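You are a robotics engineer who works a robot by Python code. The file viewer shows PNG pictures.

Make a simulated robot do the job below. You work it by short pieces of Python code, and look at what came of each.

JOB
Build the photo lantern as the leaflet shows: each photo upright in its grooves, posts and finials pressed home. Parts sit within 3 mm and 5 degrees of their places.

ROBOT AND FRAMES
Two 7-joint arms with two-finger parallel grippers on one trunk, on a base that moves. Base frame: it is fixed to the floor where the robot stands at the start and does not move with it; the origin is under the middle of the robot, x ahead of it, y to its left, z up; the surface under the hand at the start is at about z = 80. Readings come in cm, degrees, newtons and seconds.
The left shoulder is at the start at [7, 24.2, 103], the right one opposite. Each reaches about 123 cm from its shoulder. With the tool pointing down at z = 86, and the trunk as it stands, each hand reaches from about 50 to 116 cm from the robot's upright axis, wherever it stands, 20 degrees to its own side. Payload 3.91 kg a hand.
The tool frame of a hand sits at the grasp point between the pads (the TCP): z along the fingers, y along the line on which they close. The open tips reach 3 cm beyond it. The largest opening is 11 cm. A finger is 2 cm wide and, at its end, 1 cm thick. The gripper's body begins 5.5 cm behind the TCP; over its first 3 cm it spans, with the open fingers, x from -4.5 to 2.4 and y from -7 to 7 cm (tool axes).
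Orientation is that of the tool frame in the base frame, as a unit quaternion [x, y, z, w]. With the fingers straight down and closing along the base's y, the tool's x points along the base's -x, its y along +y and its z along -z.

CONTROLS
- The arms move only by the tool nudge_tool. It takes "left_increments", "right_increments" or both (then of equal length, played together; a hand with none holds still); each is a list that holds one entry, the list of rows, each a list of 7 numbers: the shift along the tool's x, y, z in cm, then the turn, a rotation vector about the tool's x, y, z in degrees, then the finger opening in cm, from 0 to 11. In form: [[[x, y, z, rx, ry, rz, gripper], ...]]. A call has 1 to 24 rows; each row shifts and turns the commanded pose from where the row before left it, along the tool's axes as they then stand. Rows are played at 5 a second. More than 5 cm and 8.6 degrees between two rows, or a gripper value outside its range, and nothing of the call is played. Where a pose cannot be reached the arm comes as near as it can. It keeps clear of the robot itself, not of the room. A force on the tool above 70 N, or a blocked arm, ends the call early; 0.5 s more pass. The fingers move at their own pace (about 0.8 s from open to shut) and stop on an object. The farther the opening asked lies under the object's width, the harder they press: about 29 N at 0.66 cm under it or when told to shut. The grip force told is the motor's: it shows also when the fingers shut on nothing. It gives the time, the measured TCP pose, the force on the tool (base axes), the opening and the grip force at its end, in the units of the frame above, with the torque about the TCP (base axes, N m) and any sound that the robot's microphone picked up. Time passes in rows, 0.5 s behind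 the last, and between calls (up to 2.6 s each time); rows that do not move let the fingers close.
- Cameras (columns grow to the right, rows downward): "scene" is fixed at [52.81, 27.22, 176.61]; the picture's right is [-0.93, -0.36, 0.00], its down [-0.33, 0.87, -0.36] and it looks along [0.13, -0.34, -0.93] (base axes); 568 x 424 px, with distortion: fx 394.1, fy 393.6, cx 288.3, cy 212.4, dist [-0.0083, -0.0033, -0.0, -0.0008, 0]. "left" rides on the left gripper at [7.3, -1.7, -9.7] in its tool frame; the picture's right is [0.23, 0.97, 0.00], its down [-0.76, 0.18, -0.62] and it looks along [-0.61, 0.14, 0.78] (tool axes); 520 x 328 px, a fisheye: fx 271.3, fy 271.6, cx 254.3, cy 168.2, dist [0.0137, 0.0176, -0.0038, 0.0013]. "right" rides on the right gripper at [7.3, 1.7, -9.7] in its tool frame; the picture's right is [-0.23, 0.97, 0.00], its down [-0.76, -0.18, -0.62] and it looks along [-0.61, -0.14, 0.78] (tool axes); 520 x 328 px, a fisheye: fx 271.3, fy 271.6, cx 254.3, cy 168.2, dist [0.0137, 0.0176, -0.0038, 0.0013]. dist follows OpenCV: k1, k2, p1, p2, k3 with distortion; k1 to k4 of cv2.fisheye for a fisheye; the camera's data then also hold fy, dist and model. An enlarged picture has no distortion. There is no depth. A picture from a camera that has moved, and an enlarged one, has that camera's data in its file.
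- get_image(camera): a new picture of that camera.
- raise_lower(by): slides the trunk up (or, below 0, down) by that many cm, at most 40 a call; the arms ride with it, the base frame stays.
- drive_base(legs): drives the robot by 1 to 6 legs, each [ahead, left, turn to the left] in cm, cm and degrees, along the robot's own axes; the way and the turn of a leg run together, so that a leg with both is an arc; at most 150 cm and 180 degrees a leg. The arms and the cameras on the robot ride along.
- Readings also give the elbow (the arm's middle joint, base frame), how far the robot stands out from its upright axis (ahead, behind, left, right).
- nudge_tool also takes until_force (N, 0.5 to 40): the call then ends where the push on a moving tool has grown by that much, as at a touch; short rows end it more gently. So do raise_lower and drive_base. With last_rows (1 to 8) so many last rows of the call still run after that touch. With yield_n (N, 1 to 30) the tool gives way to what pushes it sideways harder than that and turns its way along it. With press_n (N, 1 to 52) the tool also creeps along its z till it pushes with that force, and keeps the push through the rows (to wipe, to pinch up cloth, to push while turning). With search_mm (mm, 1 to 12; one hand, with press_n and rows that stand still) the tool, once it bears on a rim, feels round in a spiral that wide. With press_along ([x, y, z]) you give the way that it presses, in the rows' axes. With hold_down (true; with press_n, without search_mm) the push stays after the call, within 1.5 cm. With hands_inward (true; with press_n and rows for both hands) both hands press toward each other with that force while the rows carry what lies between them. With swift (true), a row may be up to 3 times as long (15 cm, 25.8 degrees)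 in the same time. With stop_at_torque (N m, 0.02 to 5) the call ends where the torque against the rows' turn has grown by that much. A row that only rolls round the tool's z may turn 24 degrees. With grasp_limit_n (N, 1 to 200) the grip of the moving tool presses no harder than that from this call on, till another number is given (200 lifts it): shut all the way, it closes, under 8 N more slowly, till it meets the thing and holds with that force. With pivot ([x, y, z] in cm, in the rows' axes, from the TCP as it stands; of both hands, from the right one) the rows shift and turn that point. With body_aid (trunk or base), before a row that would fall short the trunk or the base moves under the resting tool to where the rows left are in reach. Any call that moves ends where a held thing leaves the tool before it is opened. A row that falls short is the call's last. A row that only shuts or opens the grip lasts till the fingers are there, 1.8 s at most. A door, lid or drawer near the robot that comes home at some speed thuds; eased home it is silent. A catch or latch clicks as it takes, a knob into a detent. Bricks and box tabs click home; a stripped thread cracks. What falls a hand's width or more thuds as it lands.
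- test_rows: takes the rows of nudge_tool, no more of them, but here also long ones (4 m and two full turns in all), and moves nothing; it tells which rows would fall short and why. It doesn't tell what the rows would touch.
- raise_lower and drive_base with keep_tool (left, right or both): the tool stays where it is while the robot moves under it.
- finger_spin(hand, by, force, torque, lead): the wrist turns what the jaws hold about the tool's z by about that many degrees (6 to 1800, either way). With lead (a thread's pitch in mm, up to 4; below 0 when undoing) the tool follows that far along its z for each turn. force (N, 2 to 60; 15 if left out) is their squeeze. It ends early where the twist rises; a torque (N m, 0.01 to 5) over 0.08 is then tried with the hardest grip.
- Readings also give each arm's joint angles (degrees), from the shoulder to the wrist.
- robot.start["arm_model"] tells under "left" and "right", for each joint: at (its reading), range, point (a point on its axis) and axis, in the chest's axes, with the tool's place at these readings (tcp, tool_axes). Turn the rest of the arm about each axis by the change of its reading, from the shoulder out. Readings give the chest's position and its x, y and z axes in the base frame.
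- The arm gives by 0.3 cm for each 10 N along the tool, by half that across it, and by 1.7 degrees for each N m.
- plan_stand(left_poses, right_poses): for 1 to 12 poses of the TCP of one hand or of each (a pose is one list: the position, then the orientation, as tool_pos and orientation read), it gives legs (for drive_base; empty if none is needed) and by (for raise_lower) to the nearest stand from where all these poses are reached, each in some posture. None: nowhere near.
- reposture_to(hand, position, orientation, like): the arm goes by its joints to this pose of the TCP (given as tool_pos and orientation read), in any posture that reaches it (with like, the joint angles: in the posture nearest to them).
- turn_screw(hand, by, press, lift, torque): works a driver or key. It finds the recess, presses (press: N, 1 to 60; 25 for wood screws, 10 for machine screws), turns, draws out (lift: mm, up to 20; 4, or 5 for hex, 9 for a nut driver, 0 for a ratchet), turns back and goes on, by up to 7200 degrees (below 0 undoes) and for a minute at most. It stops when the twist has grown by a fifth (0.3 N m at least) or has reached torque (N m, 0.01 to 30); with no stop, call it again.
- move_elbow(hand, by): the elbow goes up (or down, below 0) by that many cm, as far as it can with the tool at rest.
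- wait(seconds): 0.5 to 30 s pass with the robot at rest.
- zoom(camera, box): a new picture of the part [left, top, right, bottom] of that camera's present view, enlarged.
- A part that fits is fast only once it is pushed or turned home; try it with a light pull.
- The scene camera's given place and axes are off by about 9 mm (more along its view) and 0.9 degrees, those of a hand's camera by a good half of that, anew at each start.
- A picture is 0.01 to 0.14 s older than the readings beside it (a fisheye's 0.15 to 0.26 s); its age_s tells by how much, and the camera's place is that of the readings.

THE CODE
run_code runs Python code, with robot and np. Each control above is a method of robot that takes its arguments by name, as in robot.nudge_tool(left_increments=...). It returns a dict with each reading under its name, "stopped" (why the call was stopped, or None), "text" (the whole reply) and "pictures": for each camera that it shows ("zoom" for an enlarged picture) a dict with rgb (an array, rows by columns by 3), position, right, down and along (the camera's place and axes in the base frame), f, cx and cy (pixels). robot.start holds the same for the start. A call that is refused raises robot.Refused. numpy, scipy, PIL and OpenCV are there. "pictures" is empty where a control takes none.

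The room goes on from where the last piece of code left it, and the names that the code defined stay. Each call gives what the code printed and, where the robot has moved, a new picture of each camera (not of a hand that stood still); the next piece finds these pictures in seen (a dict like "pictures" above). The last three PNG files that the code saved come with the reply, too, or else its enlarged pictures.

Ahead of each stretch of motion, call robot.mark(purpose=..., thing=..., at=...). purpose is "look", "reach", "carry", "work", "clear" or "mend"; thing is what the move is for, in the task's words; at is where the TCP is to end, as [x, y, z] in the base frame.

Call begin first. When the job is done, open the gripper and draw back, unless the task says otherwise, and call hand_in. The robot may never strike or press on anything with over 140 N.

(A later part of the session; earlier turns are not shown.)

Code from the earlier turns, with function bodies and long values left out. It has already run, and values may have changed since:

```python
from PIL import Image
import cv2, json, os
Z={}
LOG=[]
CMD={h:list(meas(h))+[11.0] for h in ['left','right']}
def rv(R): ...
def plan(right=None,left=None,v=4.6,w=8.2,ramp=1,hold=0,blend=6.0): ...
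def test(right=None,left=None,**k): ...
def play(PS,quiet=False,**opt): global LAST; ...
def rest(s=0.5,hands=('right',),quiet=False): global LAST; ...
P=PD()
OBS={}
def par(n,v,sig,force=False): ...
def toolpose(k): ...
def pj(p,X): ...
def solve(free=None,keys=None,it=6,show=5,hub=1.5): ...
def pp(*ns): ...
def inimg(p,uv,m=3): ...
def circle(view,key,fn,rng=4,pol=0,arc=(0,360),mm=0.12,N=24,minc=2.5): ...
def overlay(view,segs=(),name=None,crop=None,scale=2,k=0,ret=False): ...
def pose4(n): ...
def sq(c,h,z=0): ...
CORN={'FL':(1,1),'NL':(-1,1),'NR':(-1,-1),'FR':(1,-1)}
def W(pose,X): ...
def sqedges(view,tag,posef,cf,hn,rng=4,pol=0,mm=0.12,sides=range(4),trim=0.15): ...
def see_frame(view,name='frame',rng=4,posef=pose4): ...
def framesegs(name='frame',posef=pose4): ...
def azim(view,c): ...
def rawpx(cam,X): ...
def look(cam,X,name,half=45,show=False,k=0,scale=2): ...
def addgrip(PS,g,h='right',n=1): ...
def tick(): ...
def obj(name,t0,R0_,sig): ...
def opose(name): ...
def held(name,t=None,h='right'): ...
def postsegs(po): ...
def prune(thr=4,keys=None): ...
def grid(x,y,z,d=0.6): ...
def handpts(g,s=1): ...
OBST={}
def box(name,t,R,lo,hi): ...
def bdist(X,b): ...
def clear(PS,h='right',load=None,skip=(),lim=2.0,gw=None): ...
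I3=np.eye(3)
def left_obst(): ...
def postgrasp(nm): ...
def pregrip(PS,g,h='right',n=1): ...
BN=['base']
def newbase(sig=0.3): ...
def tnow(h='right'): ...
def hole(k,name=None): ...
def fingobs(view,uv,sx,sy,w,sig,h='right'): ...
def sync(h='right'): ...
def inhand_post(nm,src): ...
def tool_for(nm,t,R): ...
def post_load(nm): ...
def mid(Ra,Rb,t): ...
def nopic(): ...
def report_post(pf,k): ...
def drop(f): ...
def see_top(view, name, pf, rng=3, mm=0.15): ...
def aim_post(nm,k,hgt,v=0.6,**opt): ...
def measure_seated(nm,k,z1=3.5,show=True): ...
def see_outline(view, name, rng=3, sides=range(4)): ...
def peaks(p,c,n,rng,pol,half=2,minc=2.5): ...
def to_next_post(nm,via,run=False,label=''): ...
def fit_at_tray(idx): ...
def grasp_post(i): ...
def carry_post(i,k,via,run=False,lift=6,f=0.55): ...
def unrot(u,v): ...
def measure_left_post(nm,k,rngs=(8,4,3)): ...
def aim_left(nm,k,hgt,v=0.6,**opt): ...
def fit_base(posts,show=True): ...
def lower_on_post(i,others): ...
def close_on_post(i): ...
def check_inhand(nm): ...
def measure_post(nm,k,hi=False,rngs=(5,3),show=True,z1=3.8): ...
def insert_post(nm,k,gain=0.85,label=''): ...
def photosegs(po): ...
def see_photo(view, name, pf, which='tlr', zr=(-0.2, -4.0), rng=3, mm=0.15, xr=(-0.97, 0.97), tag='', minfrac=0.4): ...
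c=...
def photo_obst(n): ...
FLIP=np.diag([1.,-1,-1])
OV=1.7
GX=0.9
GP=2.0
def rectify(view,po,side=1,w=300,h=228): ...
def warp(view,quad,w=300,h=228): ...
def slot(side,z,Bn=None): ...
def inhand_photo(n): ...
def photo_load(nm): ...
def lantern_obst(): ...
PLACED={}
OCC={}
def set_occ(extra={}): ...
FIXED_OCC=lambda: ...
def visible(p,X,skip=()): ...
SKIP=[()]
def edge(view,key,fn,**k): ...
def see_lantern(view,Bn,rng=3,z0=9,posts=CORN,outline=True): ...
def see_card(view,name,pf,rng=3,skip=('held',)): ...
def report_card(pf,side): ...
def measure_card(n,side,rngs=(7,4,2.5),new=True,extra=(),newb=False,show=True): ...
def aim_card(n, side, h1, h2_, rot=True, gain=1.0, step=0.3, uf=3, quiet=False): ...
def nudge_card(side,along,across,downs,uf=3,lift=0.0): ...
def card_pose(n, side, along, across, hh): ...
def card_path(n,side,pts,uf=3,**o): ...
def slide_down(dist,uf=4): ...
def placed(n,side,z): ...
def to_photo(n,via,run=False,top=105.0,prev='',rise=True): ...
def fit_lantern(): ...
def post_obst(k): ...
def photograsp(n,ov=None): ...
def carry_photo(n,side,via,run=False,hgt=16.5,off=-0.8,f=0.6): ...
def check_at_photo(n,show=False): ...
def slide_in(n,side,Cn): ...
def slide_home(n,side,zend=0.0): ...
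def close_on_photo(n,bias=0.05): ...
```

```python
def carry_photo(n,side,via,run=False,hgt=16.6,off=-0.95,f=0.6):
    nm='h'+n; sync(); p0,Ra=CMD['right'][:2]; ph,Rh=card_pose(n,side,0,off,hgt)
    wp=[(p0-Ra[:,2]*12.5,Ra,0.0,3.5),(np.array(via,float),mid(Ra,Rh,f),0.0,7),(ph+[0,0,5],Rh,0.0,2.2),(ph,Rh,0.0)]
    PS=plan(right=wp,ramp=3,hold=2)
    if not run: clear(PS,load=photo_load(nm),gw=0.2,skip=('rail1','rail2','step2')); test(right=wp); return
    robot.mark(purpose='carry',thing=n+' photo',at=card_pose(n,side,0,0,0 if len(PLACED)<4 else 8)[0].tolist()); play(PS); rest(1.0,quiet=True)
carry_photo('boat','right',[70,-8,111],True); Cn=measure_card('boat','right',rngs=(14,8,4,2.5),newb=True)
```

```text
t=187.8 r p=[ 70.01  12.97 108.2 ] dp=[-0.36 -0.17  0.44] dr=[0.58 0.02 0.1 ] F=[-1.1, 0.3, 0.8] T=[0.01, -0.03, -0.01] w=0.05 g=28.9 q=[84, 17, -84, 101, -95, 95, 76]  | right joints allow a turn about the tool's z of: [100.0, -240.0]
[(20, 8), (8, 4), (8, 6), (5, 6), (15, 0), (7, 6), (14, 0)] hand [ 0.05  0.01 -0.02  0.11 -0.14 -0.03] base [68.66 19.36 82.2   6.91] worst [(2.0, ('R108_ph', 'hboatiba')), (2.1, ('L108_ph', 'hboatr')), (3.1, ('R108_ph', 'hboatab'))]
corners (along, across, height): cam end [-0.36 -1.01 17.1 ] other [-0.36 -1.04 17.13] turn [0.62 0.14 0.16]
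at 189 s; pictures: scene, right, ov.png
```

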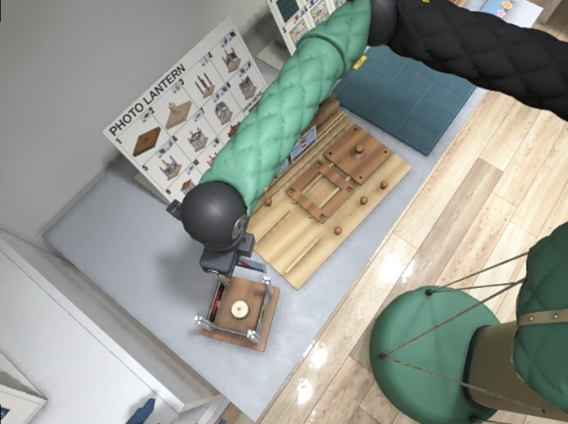

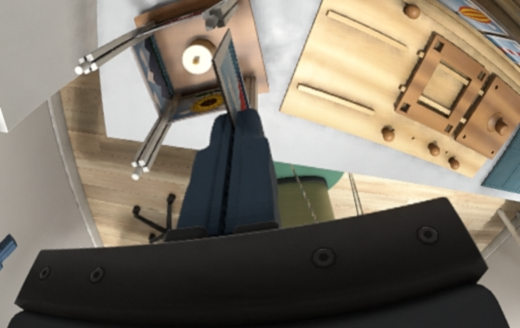

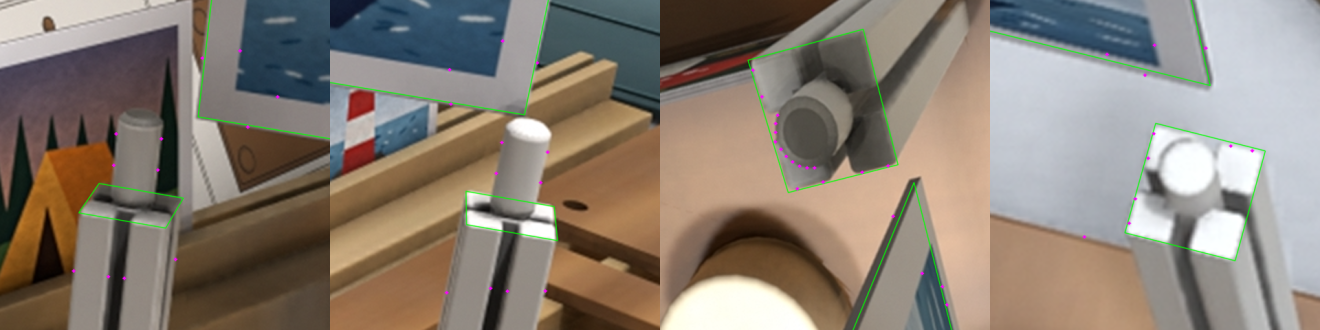

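```python
Cn=slide_in('boat','right',Cn)
```

```text
t=190.4 r p=[ 70.25  14.27 107.35] dp=[ 0.04  0.22 -0.07] dr=[ 0.1   0.14 -0.23] F=[-1.4, -0.1, 0.2] T=[-0.03, 0.08, 0.01] w=0.05 g=28.1 q=[84, 16, -84, 100, -95, 95, 77]  | right joints allow a turn about the tool's z of: [100.0, -240.0]
[(22, 8), (7, 6), (7, 4), (4, 6), (14, 0), (6, 6), (13, 0)] hand [ 0.07  0.   -0.02 -0.05 -0.18  0.04] base [68.69 19.37 82.2   7.24] worst [(1.8, ('S110_b', 'fixNLT011')), (1.9, ('L110_ph', 'fixNLs1-1')), (2.2, ('L110_ph', 'hboatr'))]
corners (along, across, height): cam end [ 0.02  0.08 16.2 ] other [ 0.02  0.21 16.22] turn [-0.13  0.16 -0.74]
at 191 s; pictures: scene, right, ov.png
```

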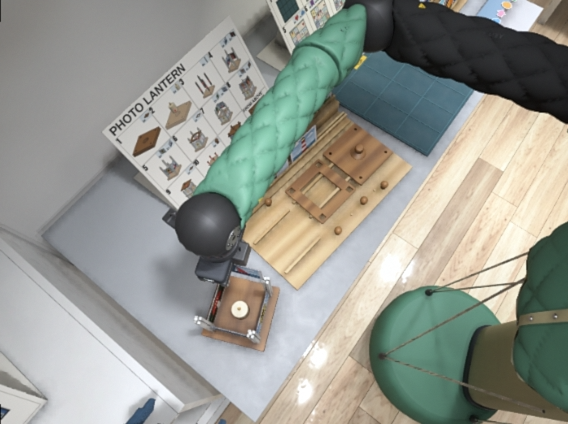

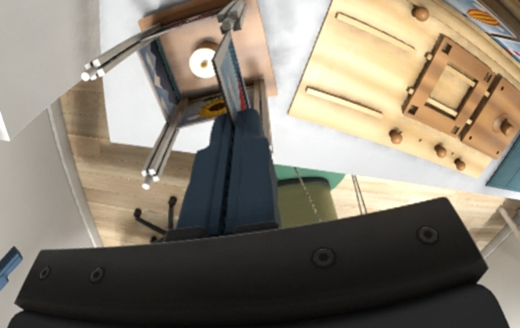

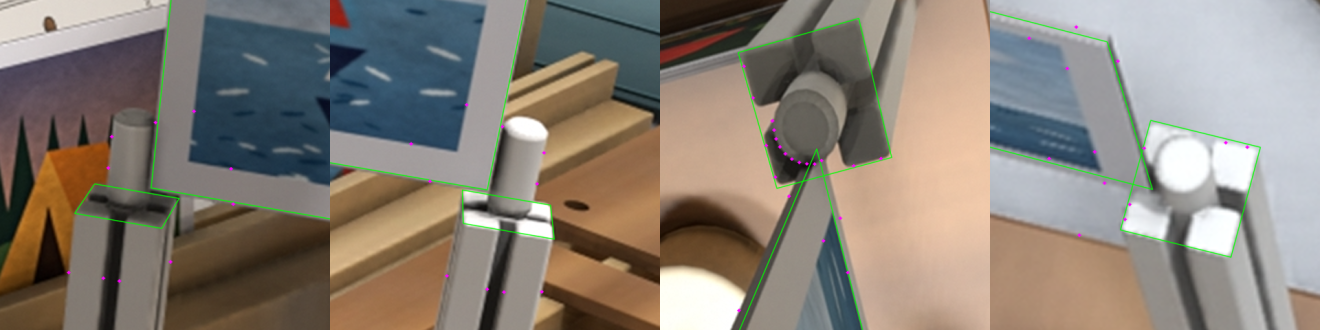

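```python
Cn=slide_home('boat','right')
```

```text
24 rows; near: [(('cam', 'pinFR'), (0.98, 22))]
t=199.4 r p=[70.34 14.01 91.28] dp=[ 0.09 -0.08  0.54] dr=[-0.06  0.16  0.17] F=[0.0, 0.3, -0.9] T=[0.05, 0.03, -0.02] w=0.05 g=28.3 q=[76, 16, -91, 96, -105, 86, 74] 
STOPPED: stopped in row 24 (right hand): the force on the tool changed by as much as was asked; the commanded pose now lies on the row's line, as far along as the tool got | right joints allow a turn about the tool's z of: [100.0, -240.0] / stopped in row 24 (right hand): the force on the tool changed by as much as was asked; the commanded pose now lies on the row's line, as far along as the tool got
t=200.0 r p=[70.34 14.05 91.27] dp=[ 0.    0.04 -0.01] dr=[0. 0. 0.] F=[0.0, -0.5, 0.0] T=[-0.03, 0.03, 0.02] w=0.05 g=27.9 q=[76, 16, -91, 96, -105, 86, 74]  
corners (along, across, height): cam end [ 0.06 -0.05  0.12] other [ 0.06 -0.08  0.15] turn [-0.04  0.16  0.17]
at 200 s; pictures: scene, right, a.png
```

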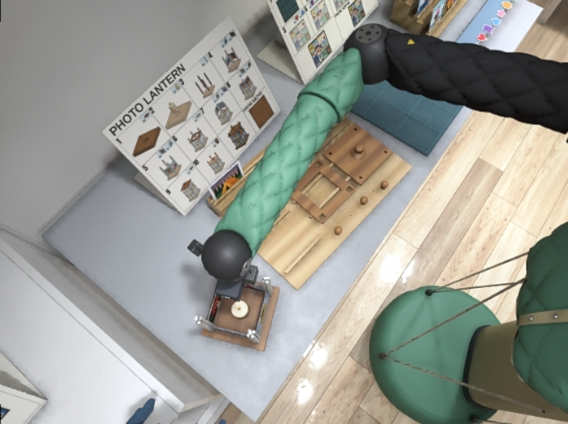

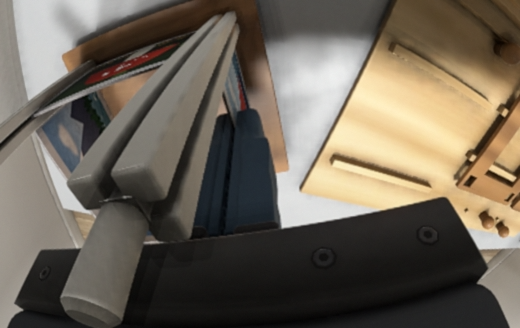

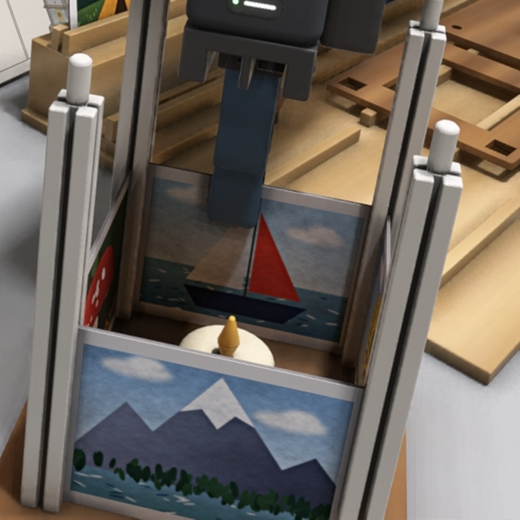

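```python
placed('boat','right',0); pp('frame','lid','fh','fi','lr')
par('ft',0.4,.1)
FO=0.5; FD=0.85
def framegrasp():
    t,R=pose4('frame'); return t+R@np.array([FO,5.35,3-FD]),R@np.diag([1.,-1,-1])
OBST.pop('frame'); t,R=pose4('frame')
for i,(lo,hi) in enumerate([([-6.7,4,-.4],[6.7,6.7,0]),([-6.7,-6.7,-.4],[6.7,-4,0]),([-6.7,-4,-.4],[-4,4,0]),([4,-4,-.4],[6.7,4,0])]): box('frame%d'%i,t,R,lo,hi)
for i,s in enumerate((1,-1)): box('frail%d'%i,t,R,[s*3.1-.35,-22,-1.5],[s*3.1+.35,7.5,-.4])
box('lid',*pose4('lid'),[-7,-7,-0.5],[7,7,0]); box('knob',*pose4('lid'),[-1.2,-1.2,0],[1.2,1.2,3.6])
sync(); p0,Ra=CMD['right'][:2]; pg_,Rg=framegrasp()
wp=[(np.r_[p0[:2],105],Ra,GP,2.5),(np.array([66,-2,103]),mid(Ra,Rg,0.55),4.8,6),(pg_+[0,0,10],Rg,4.8,4),(pg_+[0,0,2.0],Rg,4.8)]
PS=pregrip(plan(right=wp,ramp=3,hold=2),GP); clear(PS,lim=2); test(right=wp); nopic()
```

```text
frame [61.772, -17.061, 82.308, -22.235] +- [0.02, 0.02, 0.02, 0.03]
  lid [55.887, -31.498, 82.413, -22.191] +- [0.02, 0.02, 0.02, 0.03]
  fh [0.758] +- [0.0]
  fi [3.997] +- [0.0]
  lr [0.405] +- [0.0]
17 rows; near: [(('finger', 'in_boat'), (0.87, 0)), (('cam', 'pinFR'), (1.09, 0)), (('body', 'postNR'), (1.16, 0)), (('body', 'postFR'), (1.28, 0)), (('finger', 'frame0'), (1.52, 14)), (('body', 'pinNR'), (1.54, 1)), (('body', 'pinFR'), (1.65, 0)), (('cam', 'postFR'), (1.72, 0)), (('finger', 'frail0'), (1.95, 14)), (('finger', 'candle'), (1.99, 0))]
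12 rows: every row is in reach
at 200 s; pictures: scene
```

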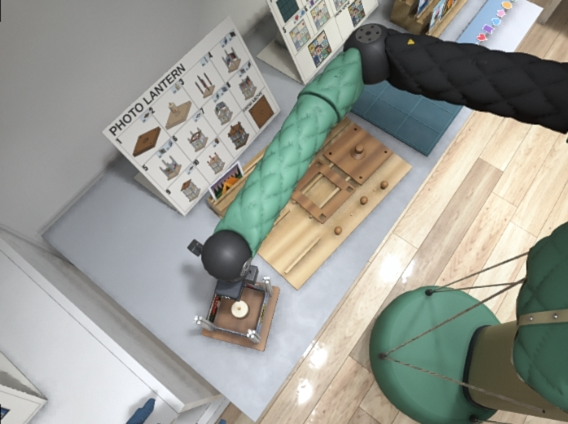

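```python
robot.mark(purpose='clear',thing='boat photo',at=wp[0][0].tolist()); play({'right':PS['right'][:1]},quiet=True)
robot.mark(purpose='reach',thing='frame',at=pg_.tolist()); play({'right':PS['right'][1:]}); rest(1.0,quiet=True); tick(); fit_lantern(); T=len(LOG)
fp=pose4('frame'); vs=['R%d_f1'%T,'R%d_f2'%T,'R%d_f3'%T]
look('right',W(fp,[5,5.4,0]),vs[0],55); look('right',W(fp,[5,-5,0]),vs[1],50); look('right',W(fp,[-4,-5,0]),vs[2],50)
set_occ()
for rng in [12,4]:
    print([see_frame(v,rng=rng) for v in vs]); solve(free=[tnow()],show=2,keys=[k for k in OBS if k[0] in vs])
pp(tnow())
Image.fromarray(np.hstack([overlay(v,framesegs(),scale=1,ret=True) for v in vs[:2]])).save('ov.png')
```

```text
t=204.5 r p=[ 64.4  -12.31  86.27] dp=[ 0.14 -0.01 -0.19] dr=[ 0.22 -0.04  0.22] F=[0.2, -0.4, 0.6] T=[-0.01, -0.02, 0.0] w=4.84 g=0.2 q=[69, 44, -90, 116, -111, 83, 95]  | right joints allow a turn about the tool's z of: [80.0, -270.0]
[16, 25, 11] base [68.71 19.32 82.2   7.34]
[5, 6, 6]
fit: 17 obs, rms 2.05 worst [(('R115_f2', 'frameFR0'), 6.9), (('R115_f2', 'frameFR1'), 4.2)]
[6, 6, 6]
fit: 18 obs, rms 1.23 worst [(('R115_f2', 'frameFR1'), 4.2), (('R115_f1', 'framein0'), 1.9)]
  d_right115 [0.004, 0.091, 0.057, 0.012, 0.021, 0.034] +- [0.0, 0.01, 0.01, 0.06, 0.04, 0.02]
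at 206 s; pictures: scene, right, ov.png
```

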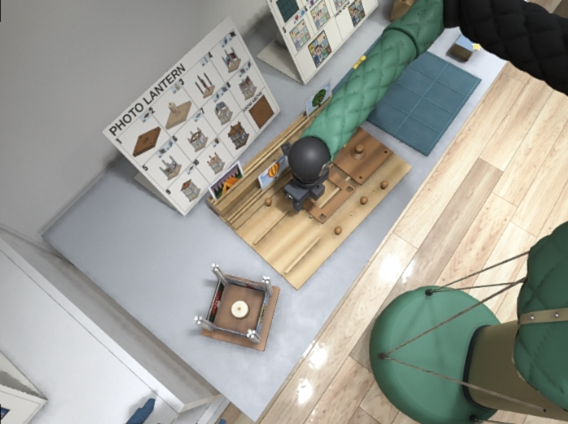

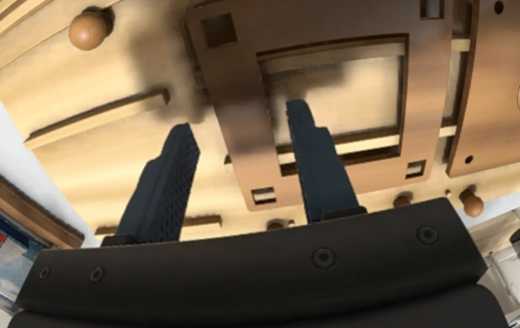

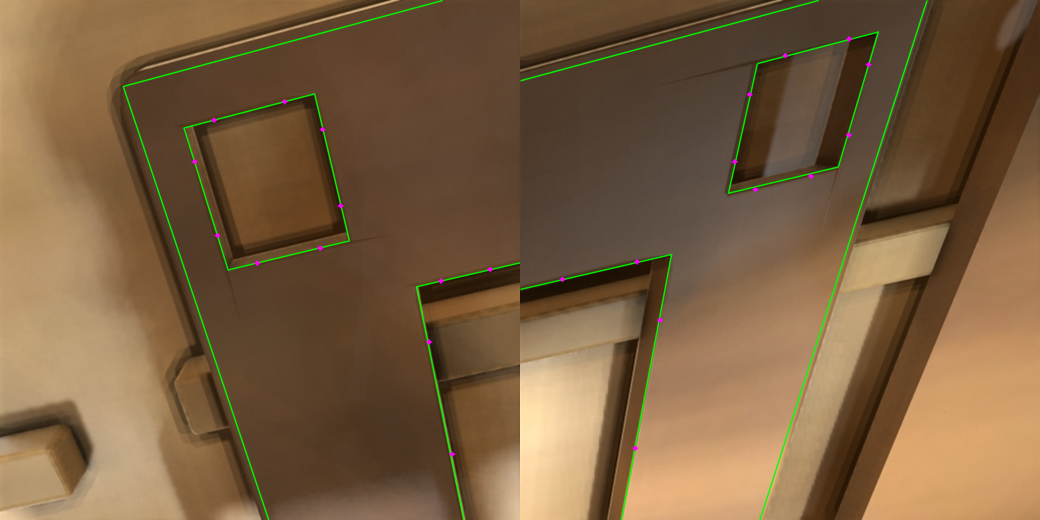

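```python
par('fW',6.79,.05,True)
t,R=pose4('frame'); pg_=t+R@np.array([FO,5.39,3-FD]); sync()
PS=plan(right=[(pg_,Rg,4.8)],v=1.0,hold=1); r=play(addgrip(PS,0.0)); rest(); tick(); T=len(LOG)
Tp,Rt=toolpose(tnow()); obj('hframe',Rt.T@(t-Tp),Rt.T@R,[.15,.15,.15,1,1,.6]); hf=held('hframe')
def see_frame2(view,name,pf,rng=4):
    n=0; SKIP[0]=('held',)
    for k in CORN: n+=sqedges(view,name+k,pf,lambda k=k:np.array(CORN[k])*P['S'][0],'fh',rng)
    n+=sqedges(view,name+'in',pf,lambda:np.zeros(2),'fi',rng,trim=0.05); SKIP[0]=(); return n
def fsegs(po): return [W(po,sq(np.array(c)*P['S'][0],P['fh'][0])) for c in CORN.values()]+[W(po,sq((0,0),P[h][0])) for h in ['fi','fW']]
def frame_views(T):
    vs=['R%d_f1'%T,'R%d_f2'%T,'R%d_f3'%T]; fp=held('hframe')()
    look('right',W(fp,[5,5.4,0]),vs[0],60); look('right',W(fp,[5,-5,0]),vs[1],50); look('right',W(fp,[-4,-5,0]),vs[2],50); return vs
vs=frame_views(T); set_occ()
for rng in [12,4]:
    print([see_frame2(v,'hframe',hf,rng) for v in vs]); solve(free=['hframe'],show=2)
print(opose('hframe')[0],rv(opose('hframe')[1]@FLIP))
Image.fromarray(np.hstack([overlay(v,fsegs(hf()),scale=1,ret=True) for v in vs[:2]])).save('ov.png')
```

```text
t=207.6 r p=[ 64.29 -12.28  84.51] dp=[ 0.02 -0.02  0.05] dr=[-0.38 -0.16 -0.36] F=[0.2, -0.7, 0.6] T=[0.03, -0.03, -0.02] w=2.68 g=28.5 q=[68, 43, -91, 115, -112, 82, 96]  | right joints allow a turn about the tool's z of: [80.0, -270.0]
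t=208.1 r p=[ 64.29 -12.28  84.51] dp=[ 0.02 -0.02  0.05] dr=[-0.38 -0.16 -0.36] F=[-0.1, -0.2, -0.2] T=[-0.02, 0.01, 0.01] w=2.68 g=28.6 q=[68, 43, -91, 115, -112, 82, 96]  
[6, 6, 5]
fit: 17 obs, rms 2.92 worst [(('R117_f1', 'hframeFL3'), 10.8), (('R117_f2', 'hframeFR1'), 3.4)]
[6, 6, 5]
fit: 17 obs, rms 0.89 worst [(('R117_f1', 'hframein0'), 2.0), (('R117_f3', 'hframein2'), 2.0)]
[-0.39  5.42  2.18] [ 0.31 -0.18 -0.25]
at 208 s; pictures: scene, right, ov.png
```

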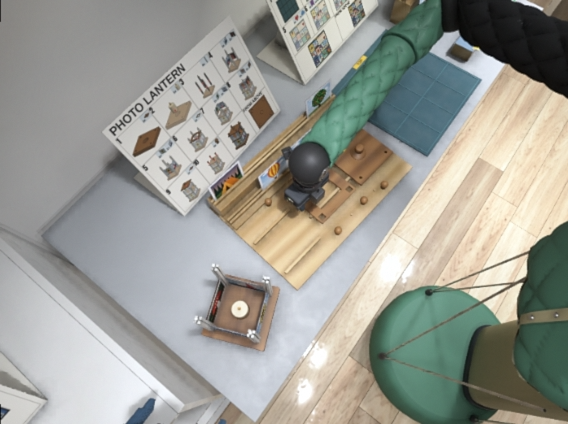

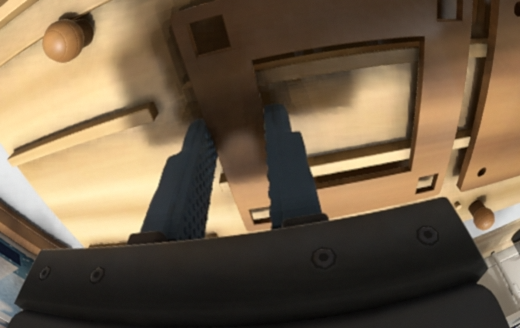

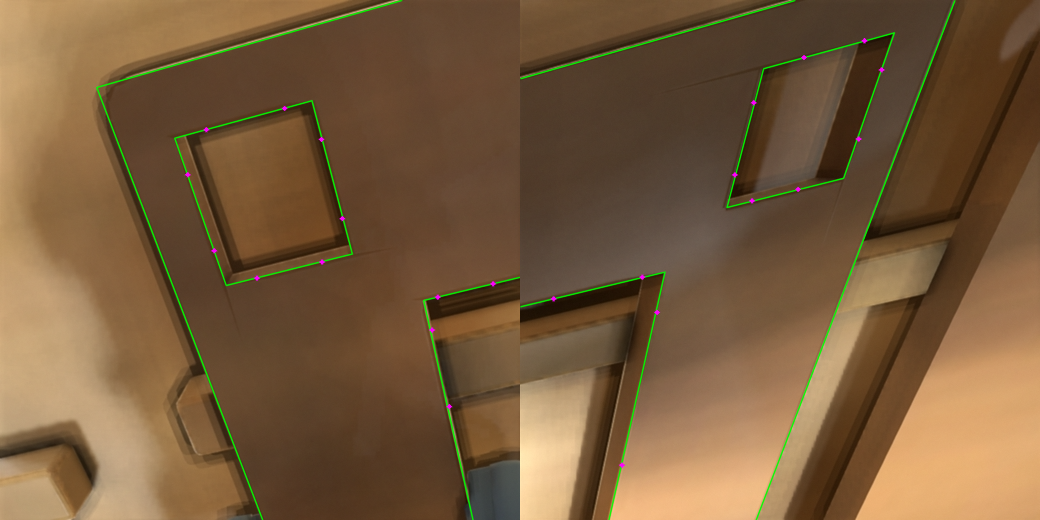

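```python
for i in range(4): OBST.pop('frame%d'%i)
def center_pose(nm,hh,dx=0,dy=0):
    t,R=pose4(BN[-1]); return tool_for(nm,t+R@np.array([dx,dy,hh]),R)
fl=W(opose('hframe'),grid((-6.8,6.8),(-6.8,6.8),(-.45,0)))
sync(); p0,Ra=CMD['right'][:2]; ph,Rh=center_pose('hframe',18.6)
wp=[(p0+[0,0,12],Ra,0.0,6),(np.array([66,5,107]),mid(Ra,Rh,0.6),0.0,7),(ph+[0,0,3.5],Rh,0.0,2.5),(ph,Rh,0.0)]
PS=plan(right=wp,v=4.2,ramp=3,hold=2); clear(PS,load=fl,gw=2.7,lim=2.5); test(right=wp)
robot.mark(purpose='carry',thing='frame',at=center_pose('hframe',8.0)[0].tolist()); play(PS); rest(1.0,quiet=True)
def frame_occ(pf):
    t,R=pf(); return {'held%d'%i:(t,R,lo,hi) for i,(lo,hi) in enumerate([([-4.6,4,-.45],[4.6,6.8,-.02]),([-4.6,-6.8,-.45],[4.6,-4,-.02]),([-6.8,-4.6,-.45],[-4,4.6,-.02]),([4,-4.6,-.45],[6.8,4.6,-.02])])}
def measure_frame(rngs=(12,6,3),top=True,nm='hframe'):
    tick(); T=len(LOG); hf=held(nm); Bn=newbase(0.1); vs=frame_views(T); t,R=hf(); c0=pose4(Bn)[0]
    ls=['L%d_w'%T]+['L%d_%s'%(T,k) for k in CORN]; look('left',c0+[0,0,12],ls[0],70)
    for k,v in zip(CORN,ls[1:]): look('left',hole(k)+[0,0,14.5],v,30)
    ss=['S%d_NL'%T,'S%d_NR'%T]; look('scene',hole('NL')+[0,0,12],ss[0],47); look('scene',hole('NR')+[0,0,12],ss[1],47)
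    for rng in rngs:
        oc=frame_occ(hf); tt,RR=hf()
        set_occ({'held':(tt,RR,[-6.8,-6.8,-.47],[6.8,6.8,0])}); c1=[see_lantern(v,Bn,min(rng,4),z0=8) for v in ls+ss]
        set_occ(oc); c2=[see_frame2(v,nm,hf,rng if v[0]=='R' else min(rng,5)) for v in vs+ls[1:]+ss]
        c3=[see_pins(v,Bn,min(rng,8) if v[0]=='R' else 3) for v in vs+ss]
        res=solve(free=[nm,Bn,tnow(),tnow('left')],keys=[k for k in OBS if k==('link',Bn) or k[0] in Z and Z[k[0]]['t']==T],show=None)
    t,R=hf(); tb,Rb=pose4(Bn)
    print(c1,c2,c3,'hand',P[nm],'base',P[Bn],'worst',sorted([(round(float(abs(v).max()),1),kk) for kk,v in res.items()])[-3:])
    print('centre',Rb.T@(t-tb),'turn',rv(Rb.T@R),{k:np.round(Rb.T@(W((t,R),np.r_[np.array(CORN[k])*P['S'][0],0])-hole(k)),2).tolist() for k in CORN})
    segs=fsegs(hf())+[W((hole(k),Rb),sq((0,0),0.7,15.8)) for k in CORN]; ims=[]
    for v,k,kk,hw in ((vs[0],'FL',0,120),(vs[1],'FR',0,120),(ls[2],'NL',2,120),(ss[1],'NR',0,60)):
        u=np.clip(pj(Z[v],hole(k)+[0,0,(15.8+t[2]-tb[2])/2]),hw,np.array(Z[v]['rgb'].shape[1::-1])-hw).astype(int)
        ims.append(cv2.resize(overlay(v,segs,crop=(u[0]-hw,u[1]-hw,u[0]+hw,u[1]+hw),k=kk,scale=240//hw,ret=True),(330,330),interpolation=cv2.INTER_AREA))
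    Image.fromarray(np.hstack(ims)).save('ov.png')
def see_pins(view,Bn,rng):
    n=0; p=Z[view]
    for k in CORN:
        X=hole(k,Bn)+[0,0,17.2]; ring=X+0.4*np.array([[1,0,0],[-1,0,0],[0,1,0],[0,-1,0]])
        if inimg(p,pj(p,ring),8).all() and visible(p,ring,('pin'+k,)).all():
            a=azim(view,X); n+=circle(view,'pin'+k,lambda k=k:(hole(k,Bn)+[0,0,P['pL'][0]+P['pinL'][0]-0.1],P['pinr'][0],I3),rng,arc=(a+100,a+265),N=10,mm=0.25)
    return n
measure_frame()
```

```text
18 rows; near: [(('load', 'frail1'), (0.33, 0)), (('load', 'frail0'), (0.34, 0)), (('load', 'pinFL'), (0.85, 15)), (('load', 'pinNL'), (0.85, 15)), (('load', 'pinNR'), (0.85, 15)), (('load', 'pinFR'), (0.85, 15)), (('finger', 'tray'), (0.93, 0)), (('finger', 'frail0'), (1.2, 0)), (('load', 'tray'), (1.38, 0)), (('load', 'rail1'), (1.39, 0)), (('load', 'lid'), (1.72, 0)), (('finger', 'table'), (1.78, 0)), (('load', 'table'), (2.23, 0)), (('finger', 'frail1'), (2.27, 0)), (('load', 'postFL'), (2.35, 15)), (('load', 'postFR'), (2.35, 15)), (('load', 'postNL'), (2.35, 15)), (('load', 'postNR'), (2.35, 15))]
13 rows: every row is in reach
t=212.6 r p=[ 68.22  24.62 103.15] dp=[-0.21 -0.13  0.2 ] dr=[ 0.31 -0.12  0.02] F=[-0.2, -1.7, -0.7] T=[0.06, -0.04, -0.01] w=2.68 g=28.6 q=[82, 5, -87, 93, -98, 93, 80]  | right joints allow a turn about the tool's z of: [100.0, -250.0]
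[22, 10, 10, 7, 10, 0, 1] [6, 6, 5, 5, 3, 11, 11, 6, 4] [1, 0, 0, 1, 0] hand [ 0.1   0.04 -0.04 -0.03  0.09  0.14] base [68.71 19.35 82.2   7.42] worst [(2.8, ('L119_NR', 'fixNLs1-1')), (2.9, ('L119_NL', 'fixNLs1-1')), (3.6, ('R119_f2', 'hframeFR2'))]
centre [-0.26 -0.1  18.79] turn [ 0.27 -0.11 -0.01] {'FL': [-0.26, -0.1, 18.83], 'NL': [-0.26, -0.1, 18.81], 'NR': [-0.26, -0.1, 18.75], 'FR': [-0.26, -0.1, 18.78]}
at 214 s; pictures: scene, right, ov.png
```

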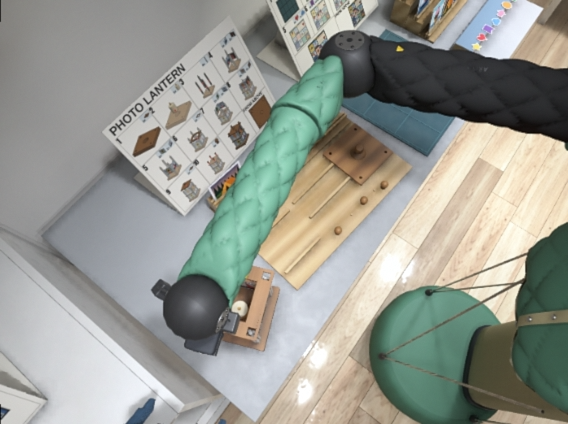

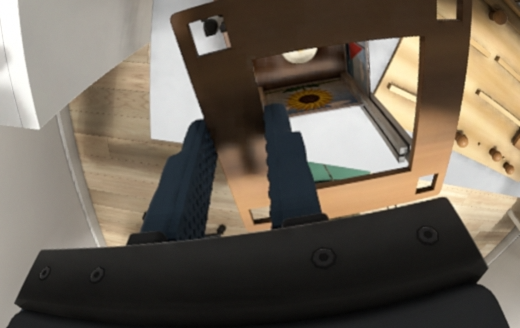

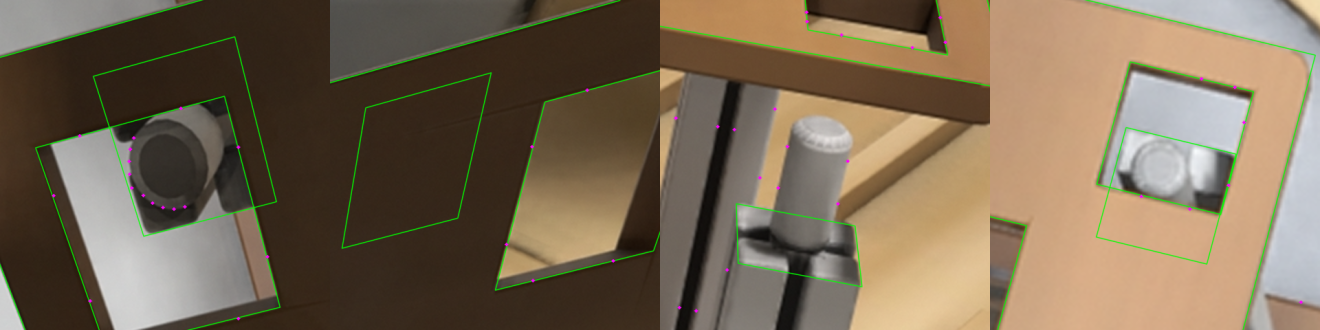

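```python
def center_path(nm,hs,uf=3,dx=0,dy=0):
    sync(); r=play({'right':[(*center_pose(nm,h,dx,dy),0.0) for h in hs]},until_force=uf); rest(quiet=True); return r
r=center_path('hframe',[18.5,18.1,17.7,17.3,16.9,16.6]); measure_frame((6,3))
```

```text
t=215.2 r p=[ 68.61  24.71 100.93] dp=[ 0.19 -0.07 -0.03] dr=[ 0.26 -0.11 -0.09] F=[-0.2, -0.4, -0.5] T=[-0.01, -0.02, 0.01] w=2.68 g=29.3 q=[81, 5, -88, 92, -100, 92, 79]  | right joints allow a turn about the tool's z of: [100.0, -250.0]
[23, 9, 8, 6, 11, 0, 1] [6, 6, 5, 6, 6, 11, 10, 6, 4] [0, 1, 0, 1, 0] hand [ 0.1   0.04 -0.04 -0.04  0.06  0.14] base [68.73 19.34 82.2   7.43] worst [(2.9, ('S121_NR', 'hframeNR1')), (3.1, ('L121_NL', 'fixNLs1-1')), (3.4, ('S121_NL', 'hframeNL1'))]
centre [ 0.07 -0.02 16.52] turn [ 0.3  -0.07  0.03] {'FL': [0.07, -0.02, 16.56], 'NL': [0.07, -0.02, 16.54], 'NR': [0.08, -0.02, 16.49], 'FR': [0.08, -0.02, 16.5]}
at 216 s; pictures: scene, right, ov.png
```

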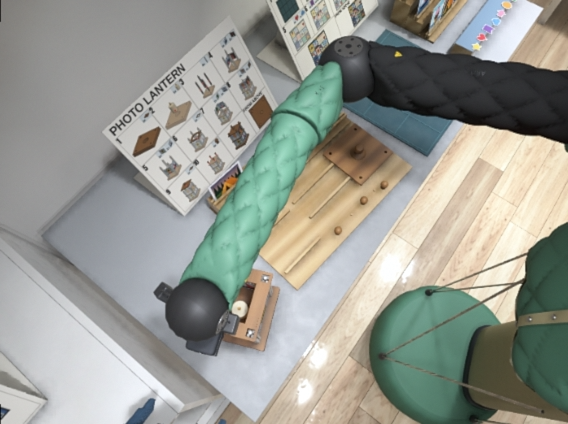

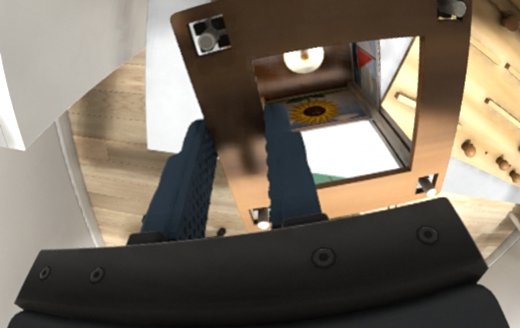

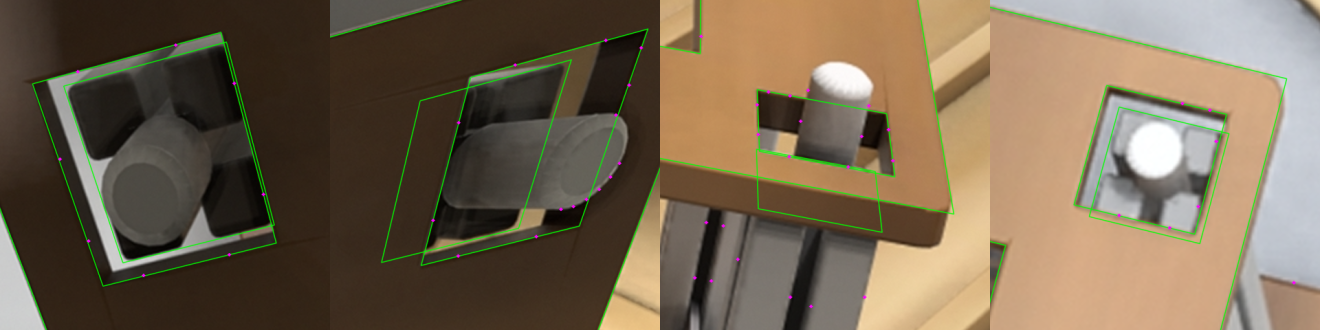

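```python
robot.mark(purpose='work',thing='frame',at=center_pose('hframe',8.0)[0].tolist())
def center_shift(nm,hs,gain=1.0,uf=3):
    # translation only, onto the lantern's axis
    sync(); p,R,_=CMD['right']; t,_R=held(nm)(); tb,_=pose4(BN[-1]); d=(tb-t)*[gain,gain,0]; h0=t[2]-tb[2]
    r=play({'right':[(p+d+[0,0,h-h0],R,0.0) for h in hs]},until_force=uf); rest(quiet=True); return r
r=center_shift('hframe',[16.5,16.42,16.3,16.18,16.05,15.9,15.7,15.4,15.0,14.5])
tick(); t,R=held('hframe')(); print(t-pose4(BN[-1])[0]); look('left',pose4(BN[-1])[0]+[0,0,13],'a',65,True,k=2,scale=1)
```

```text
t=218.1 r p=[68.49 24.8  98.9 ] dp=[0.05 0.04 0.01] dr=[-0.06 -0.05 -0.12] F=[0.0, -0.7, -1.8] T=[0.03, 0.01, -0.02] w=2.68 g=29.5 q=[80, 5, -89, 92, -101, 90, 79]  | right joints allow a turn about the tool's z of: [100.0, -250.0]
[ 0.04  0.02 14.54]
at 219 s; pictures: scene, right, a.png
```

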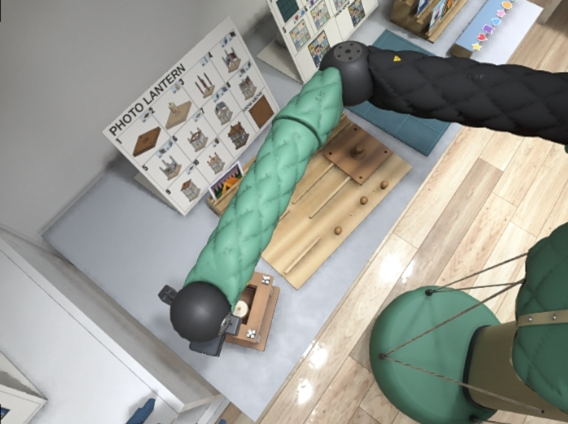

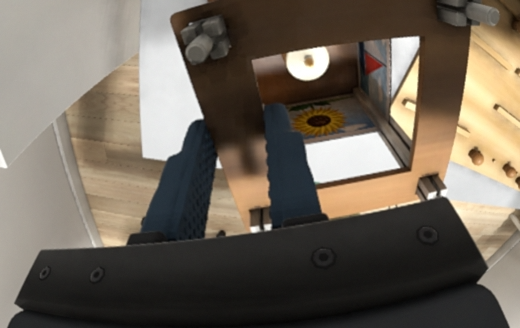

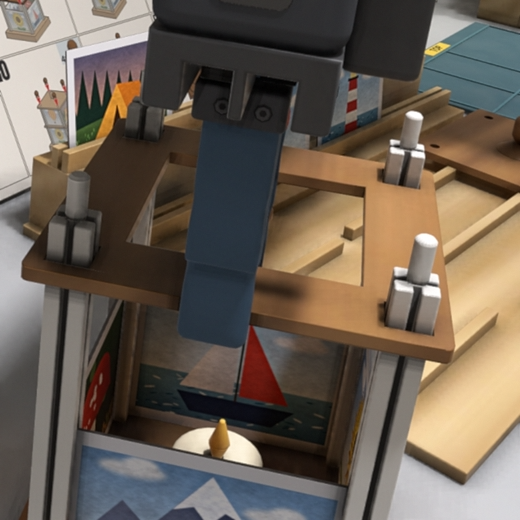

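```python
PS=slide_down(14.5-8.07); clear(PS,lim=1.5,gw=2.7); r=play(PS,until_force=4); rest(); tick()
t,R=held('hframe')(); print(t-pose4(BN[-1])[0],rv(pose4(BN[-1])[1].T@R)); look('left',pose4(BN[-1])[0]+[0,0,8],'a',60,True,k=2)
```

```text
11 rows; near: [(('body', 'postNL'), (0.52, 8)), (('body', 'pinNL'), (0.88, 8)), (('cam', 'pinFL'), (0.98, 10)), (('finger', 'in_mountain'), (1.2, 10))]
t=222.4 r p=[68.52 24.5  92.51] dp=[ 0.08 -0.26  0.45] dr=[-0.29 -0.07 -0.  ] F=[0.5, 0.8, 0.1] T=[0.03, -0.03, -0.02] w=2.68 g=28.7 q=[77, 5, -91, 90, -104, 87, 78] 
STOPPED: stopped in row 11 (right hand): the force on the tool changed by as much as was asked; the commanded pose now lies on the row's line, as far along as the tool got | right joints allow a turn about the tool's z of: [110.0, -250.0] / stopped in row 11 (right hand): the force on the tool changed by as much as was asked; the commanded pose now lies on the row's line, as far along as the tool got
t=223.0 r p=[68.5  24.58 92.49] dp=[-0.02  0.08 -0.02] dr=[0. 0. 0.] F=[0.3, 0.2, 0.3] T=[0.02, -0.01, -0.04] w=2.68 g=28.7 q=[77, 5, -91, 90, -104, 87, 78]  
[ 0.07 -0.19  8.13] [ 0.01 -0.1   0.02]
at 223 s; pictures: scene, right, a.png
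```

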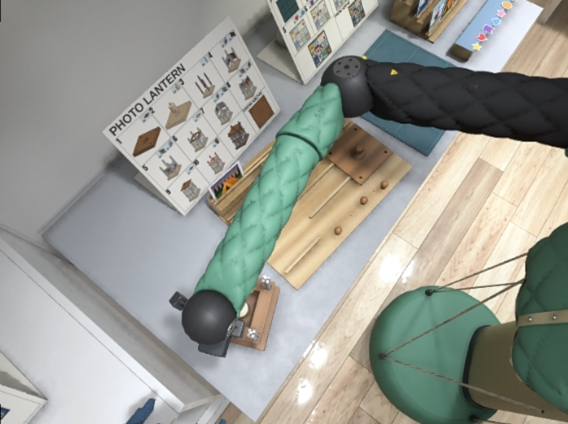

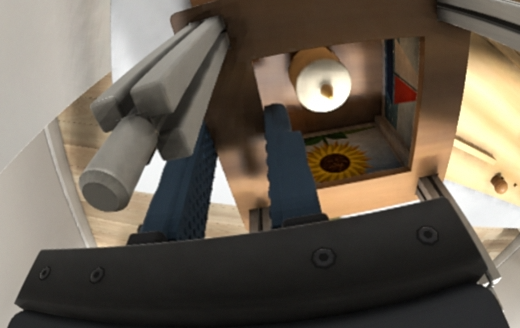

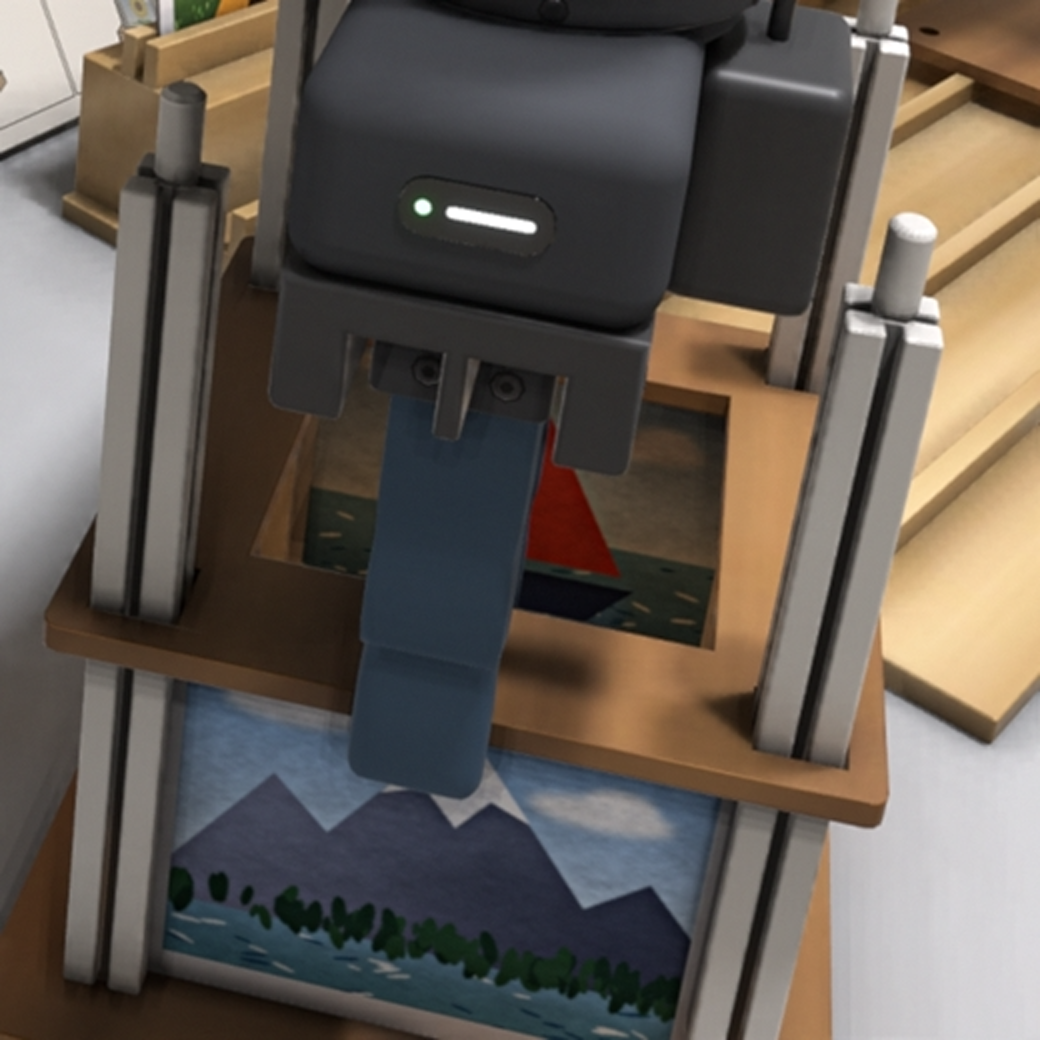

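```python
def to_photo(n,via,run=False,top=105.0,prev='',g0=GP):
    sync(); p0,Ra=CMD['right'][:2]; pg_,Rg=photograsp(n)
    wp=[(np.r_[p0[:2],top+1.5],Ra,g0,2.5),(np.array(via,float),mid(Ra,Rg,0.55),GP,7),(pg_-Rg[:,2]*9,Rg,GP,3),(pg_,Rg,GP)]
    PS=pregrip(plan(right=wp,ramp=3,hold=2),g0)
    if not run: clear(PS,lim=1.5); test(right=wp); return
    robot.mark(purpose='clear',thing=prev,at=wp[0][0].tolist()); play({'right':PS['right'][:1]},quiet=True)
    robot.mark(purpose='reach',thing=n+' photo',at=pg_.tolist()); play({'right':PS['right'][1:]}); rest(quiet=True); tick()
FZ=8.07
def FIXED_OCC():
    t,R=pose4(BN[-1]); return {'midframe':(t+[0,0,FZ],R,[-6.8,-6.8,-.5],[6.8,6.8,0])}
t,R=pose4(BN[-1]); box('midframe',t+[0,0,FZ],R,[-6.8,4,-.5],[6.8,6.8,0])
to_photo('tree',[70,-8,107],g0=4.4)
to_photo('tree',[70,-8,107],True,prev='frame',g0=4.4); fit_lantern(); check_at_photo('tree',True)
T=len(LOG); obj('mid',pose4(BN[-1])[0]+[0,0,FZ],pose4(BN[-1])[1],[.1,.1,.3,1,1,.5]); OCC.pop('midframe')
for rng in (5,3): c=[see_frame2(v,'mid',lambda:opose('mid'),rng) for v in ['S%d_lan'%T,'L%d_lan'%T]]; solve(free=['mid'],show=None)
print(c,'frame against nominal',P['mid'])
```

```text
25 rows; near: [(('body', 'postNL'), (0.56, 0)), (('finger', 'midframe'), (0.61, 1)), (('finger', 'tree'), (0.86, 21)), (('body', 'pinNL'), (0.92, 0)), (('cam', 'pinFL'), (1.41, 0))]
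20 rows: every row is in reach
t=229.1 r p=[ 71.5  -38.18  94.56] dp=[0.01 0.24 0.05] dr=[ 0.03 -0.04  0.1 ] F=[-0.3, 0.7, -0.5] T=[0.02, -0.01, 0.0] w=2.00 g=0.1 q=[74, 62, -84, 105, -92, 87, -26]  | right joints allow a turn about the tool's z of: [190.0, -140.0]
[12, 25, 11] base [68.71 19.22 82.2   7.37]
photo in tool (by reading) [-1.2  0.1  1.3] [ 0.03 -0.03  0.11]
Traceback (most recent call last):
  File "code109", line 15, in <module>
    T=len(LOG); obj('mid',pose4(BN[-1])[0]+[0,0,FZ],pose4(BN[-1])[1],[.1,.1,.3,1,1,.5]); OCC.pop('midframe')
                                                                                         ~~~~~~~^^^^^^^^^^^^
KeyError: 'midframe'
at 230 s; pictures: scene, right, ov.png
```

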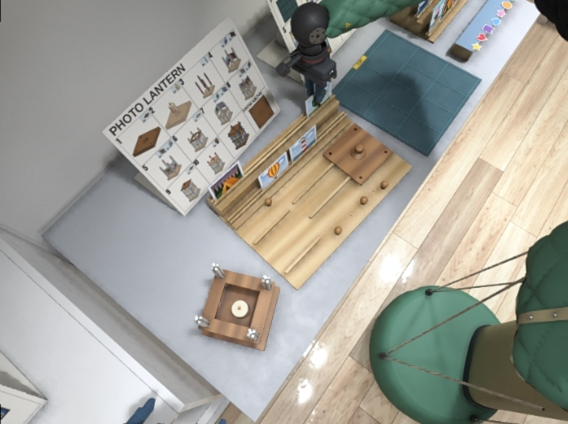

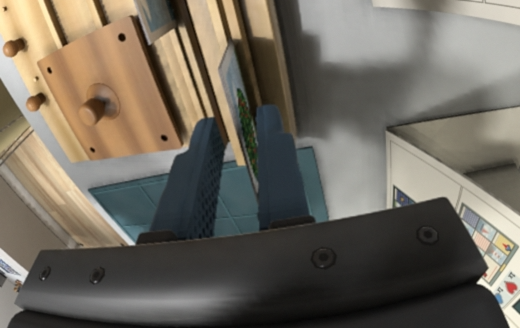

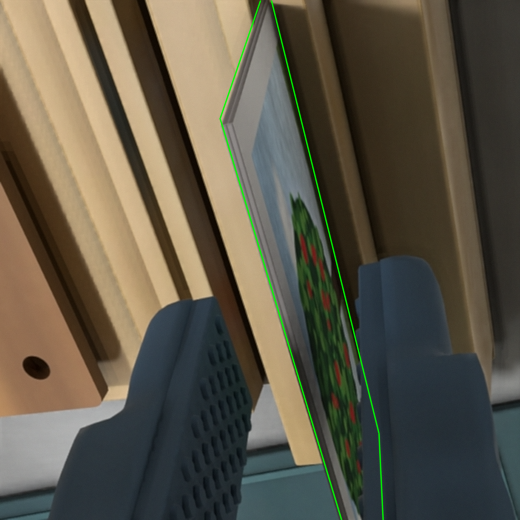

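```python
T=len(LOG); set_occ(); OCC.pop('midframe',0)
for rng in (5,3): c=[see_frame2(v,'mid',lambda:opose('mid'),rng) for v in ['S%d_lan'%T,'L%d_lan'%T]]; solve(free=['mid'],show=None)
print(c,'frame against nominal',P['mid'])
t,R=pose4(BN[-1]); box('midframe',t+[0,0,FZ],R,[-6.8,-6.8,-.5],[6.8,6.8,0])
close_on_photo('tree'); carry_photo('tree','left',[76,0,113],off=0.95)
```

```text
[10, 10] frame against nominal [-0.05 -0.02  0.12  0.12  0.15 -0.04]
t=230.4 r p=[ 71.7  -38.08  94.44] dp=[ 0.21  0.07 -0.08] dr=[-0.1  -0.06 -0.09] F=[1.0, -0.6, -0.2] T=[-0.02, -0.12, -0.08] w=0.02 g=29.1 q=[74, 62, -84, 105, -93, 87, -26]  | right joints allow a turn about the tool's z of: [190.0, -140.0]
in hand [-1.35  0.    1.24] [ 1.  0. -0.]
23 rows; near: [(('load', 'pinFL'), (0.55, 20)), (('load', 'pinNL'), (0.55, 20)), (('load', 'postFL'), (0.82, 20)), (('load', 'postNL'), (0.82, 20))]
19 rows: every row is in reach
at 230 s; pictures: scene, right
```

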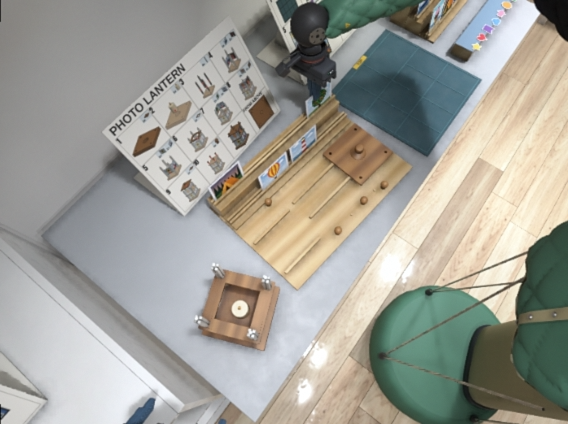

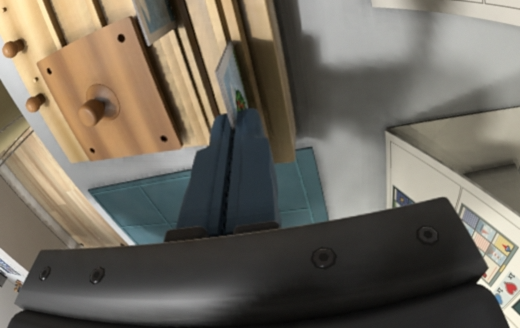

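```python
FZ=8.19
carry_photo('tree','left',[74,-3,113],True,off=-0.95); Cn=measure_card('tree','left',rngs=(14,8,4,2.5),newb=True)
```

```text
t=235.7 r p=[ 69.12  23.54 107.79] dp=[-0.35 -0.3   0.18] dr=[-0.02  0.31 -0.03] F=[0.4, -0.6, 0.8] T=[0.0, 0.01, 0.02] w=0.02 g=28.9 q=[86, 6, -86, 92, -94, 93, 79]  | right joints allow a turn about the tool's z of: [100.0, -250.0]
[(20, 12), (10, 4), (10, 4), (4, 5), (10, 0), (4, 6), (7, 0)] hand [-0.05  0.    0.17 -0.04  0.12 -0.03] base [68.71 19.22 82.2   7.35] worst [(2.3, ('L132_ph', 'htreer')), (2.5, ('R132_w', 'fixpinFL')), (2.6, ('L132_b', 'fixNRs-11'))]
corners (along, across, height): cam end [-0.34 -1.09 16.6 ] other [-0.34 -1.1  16.62] turn [-0.01  0.13  0.04]
at 237 s; pictures: scene, right, ov.png
```

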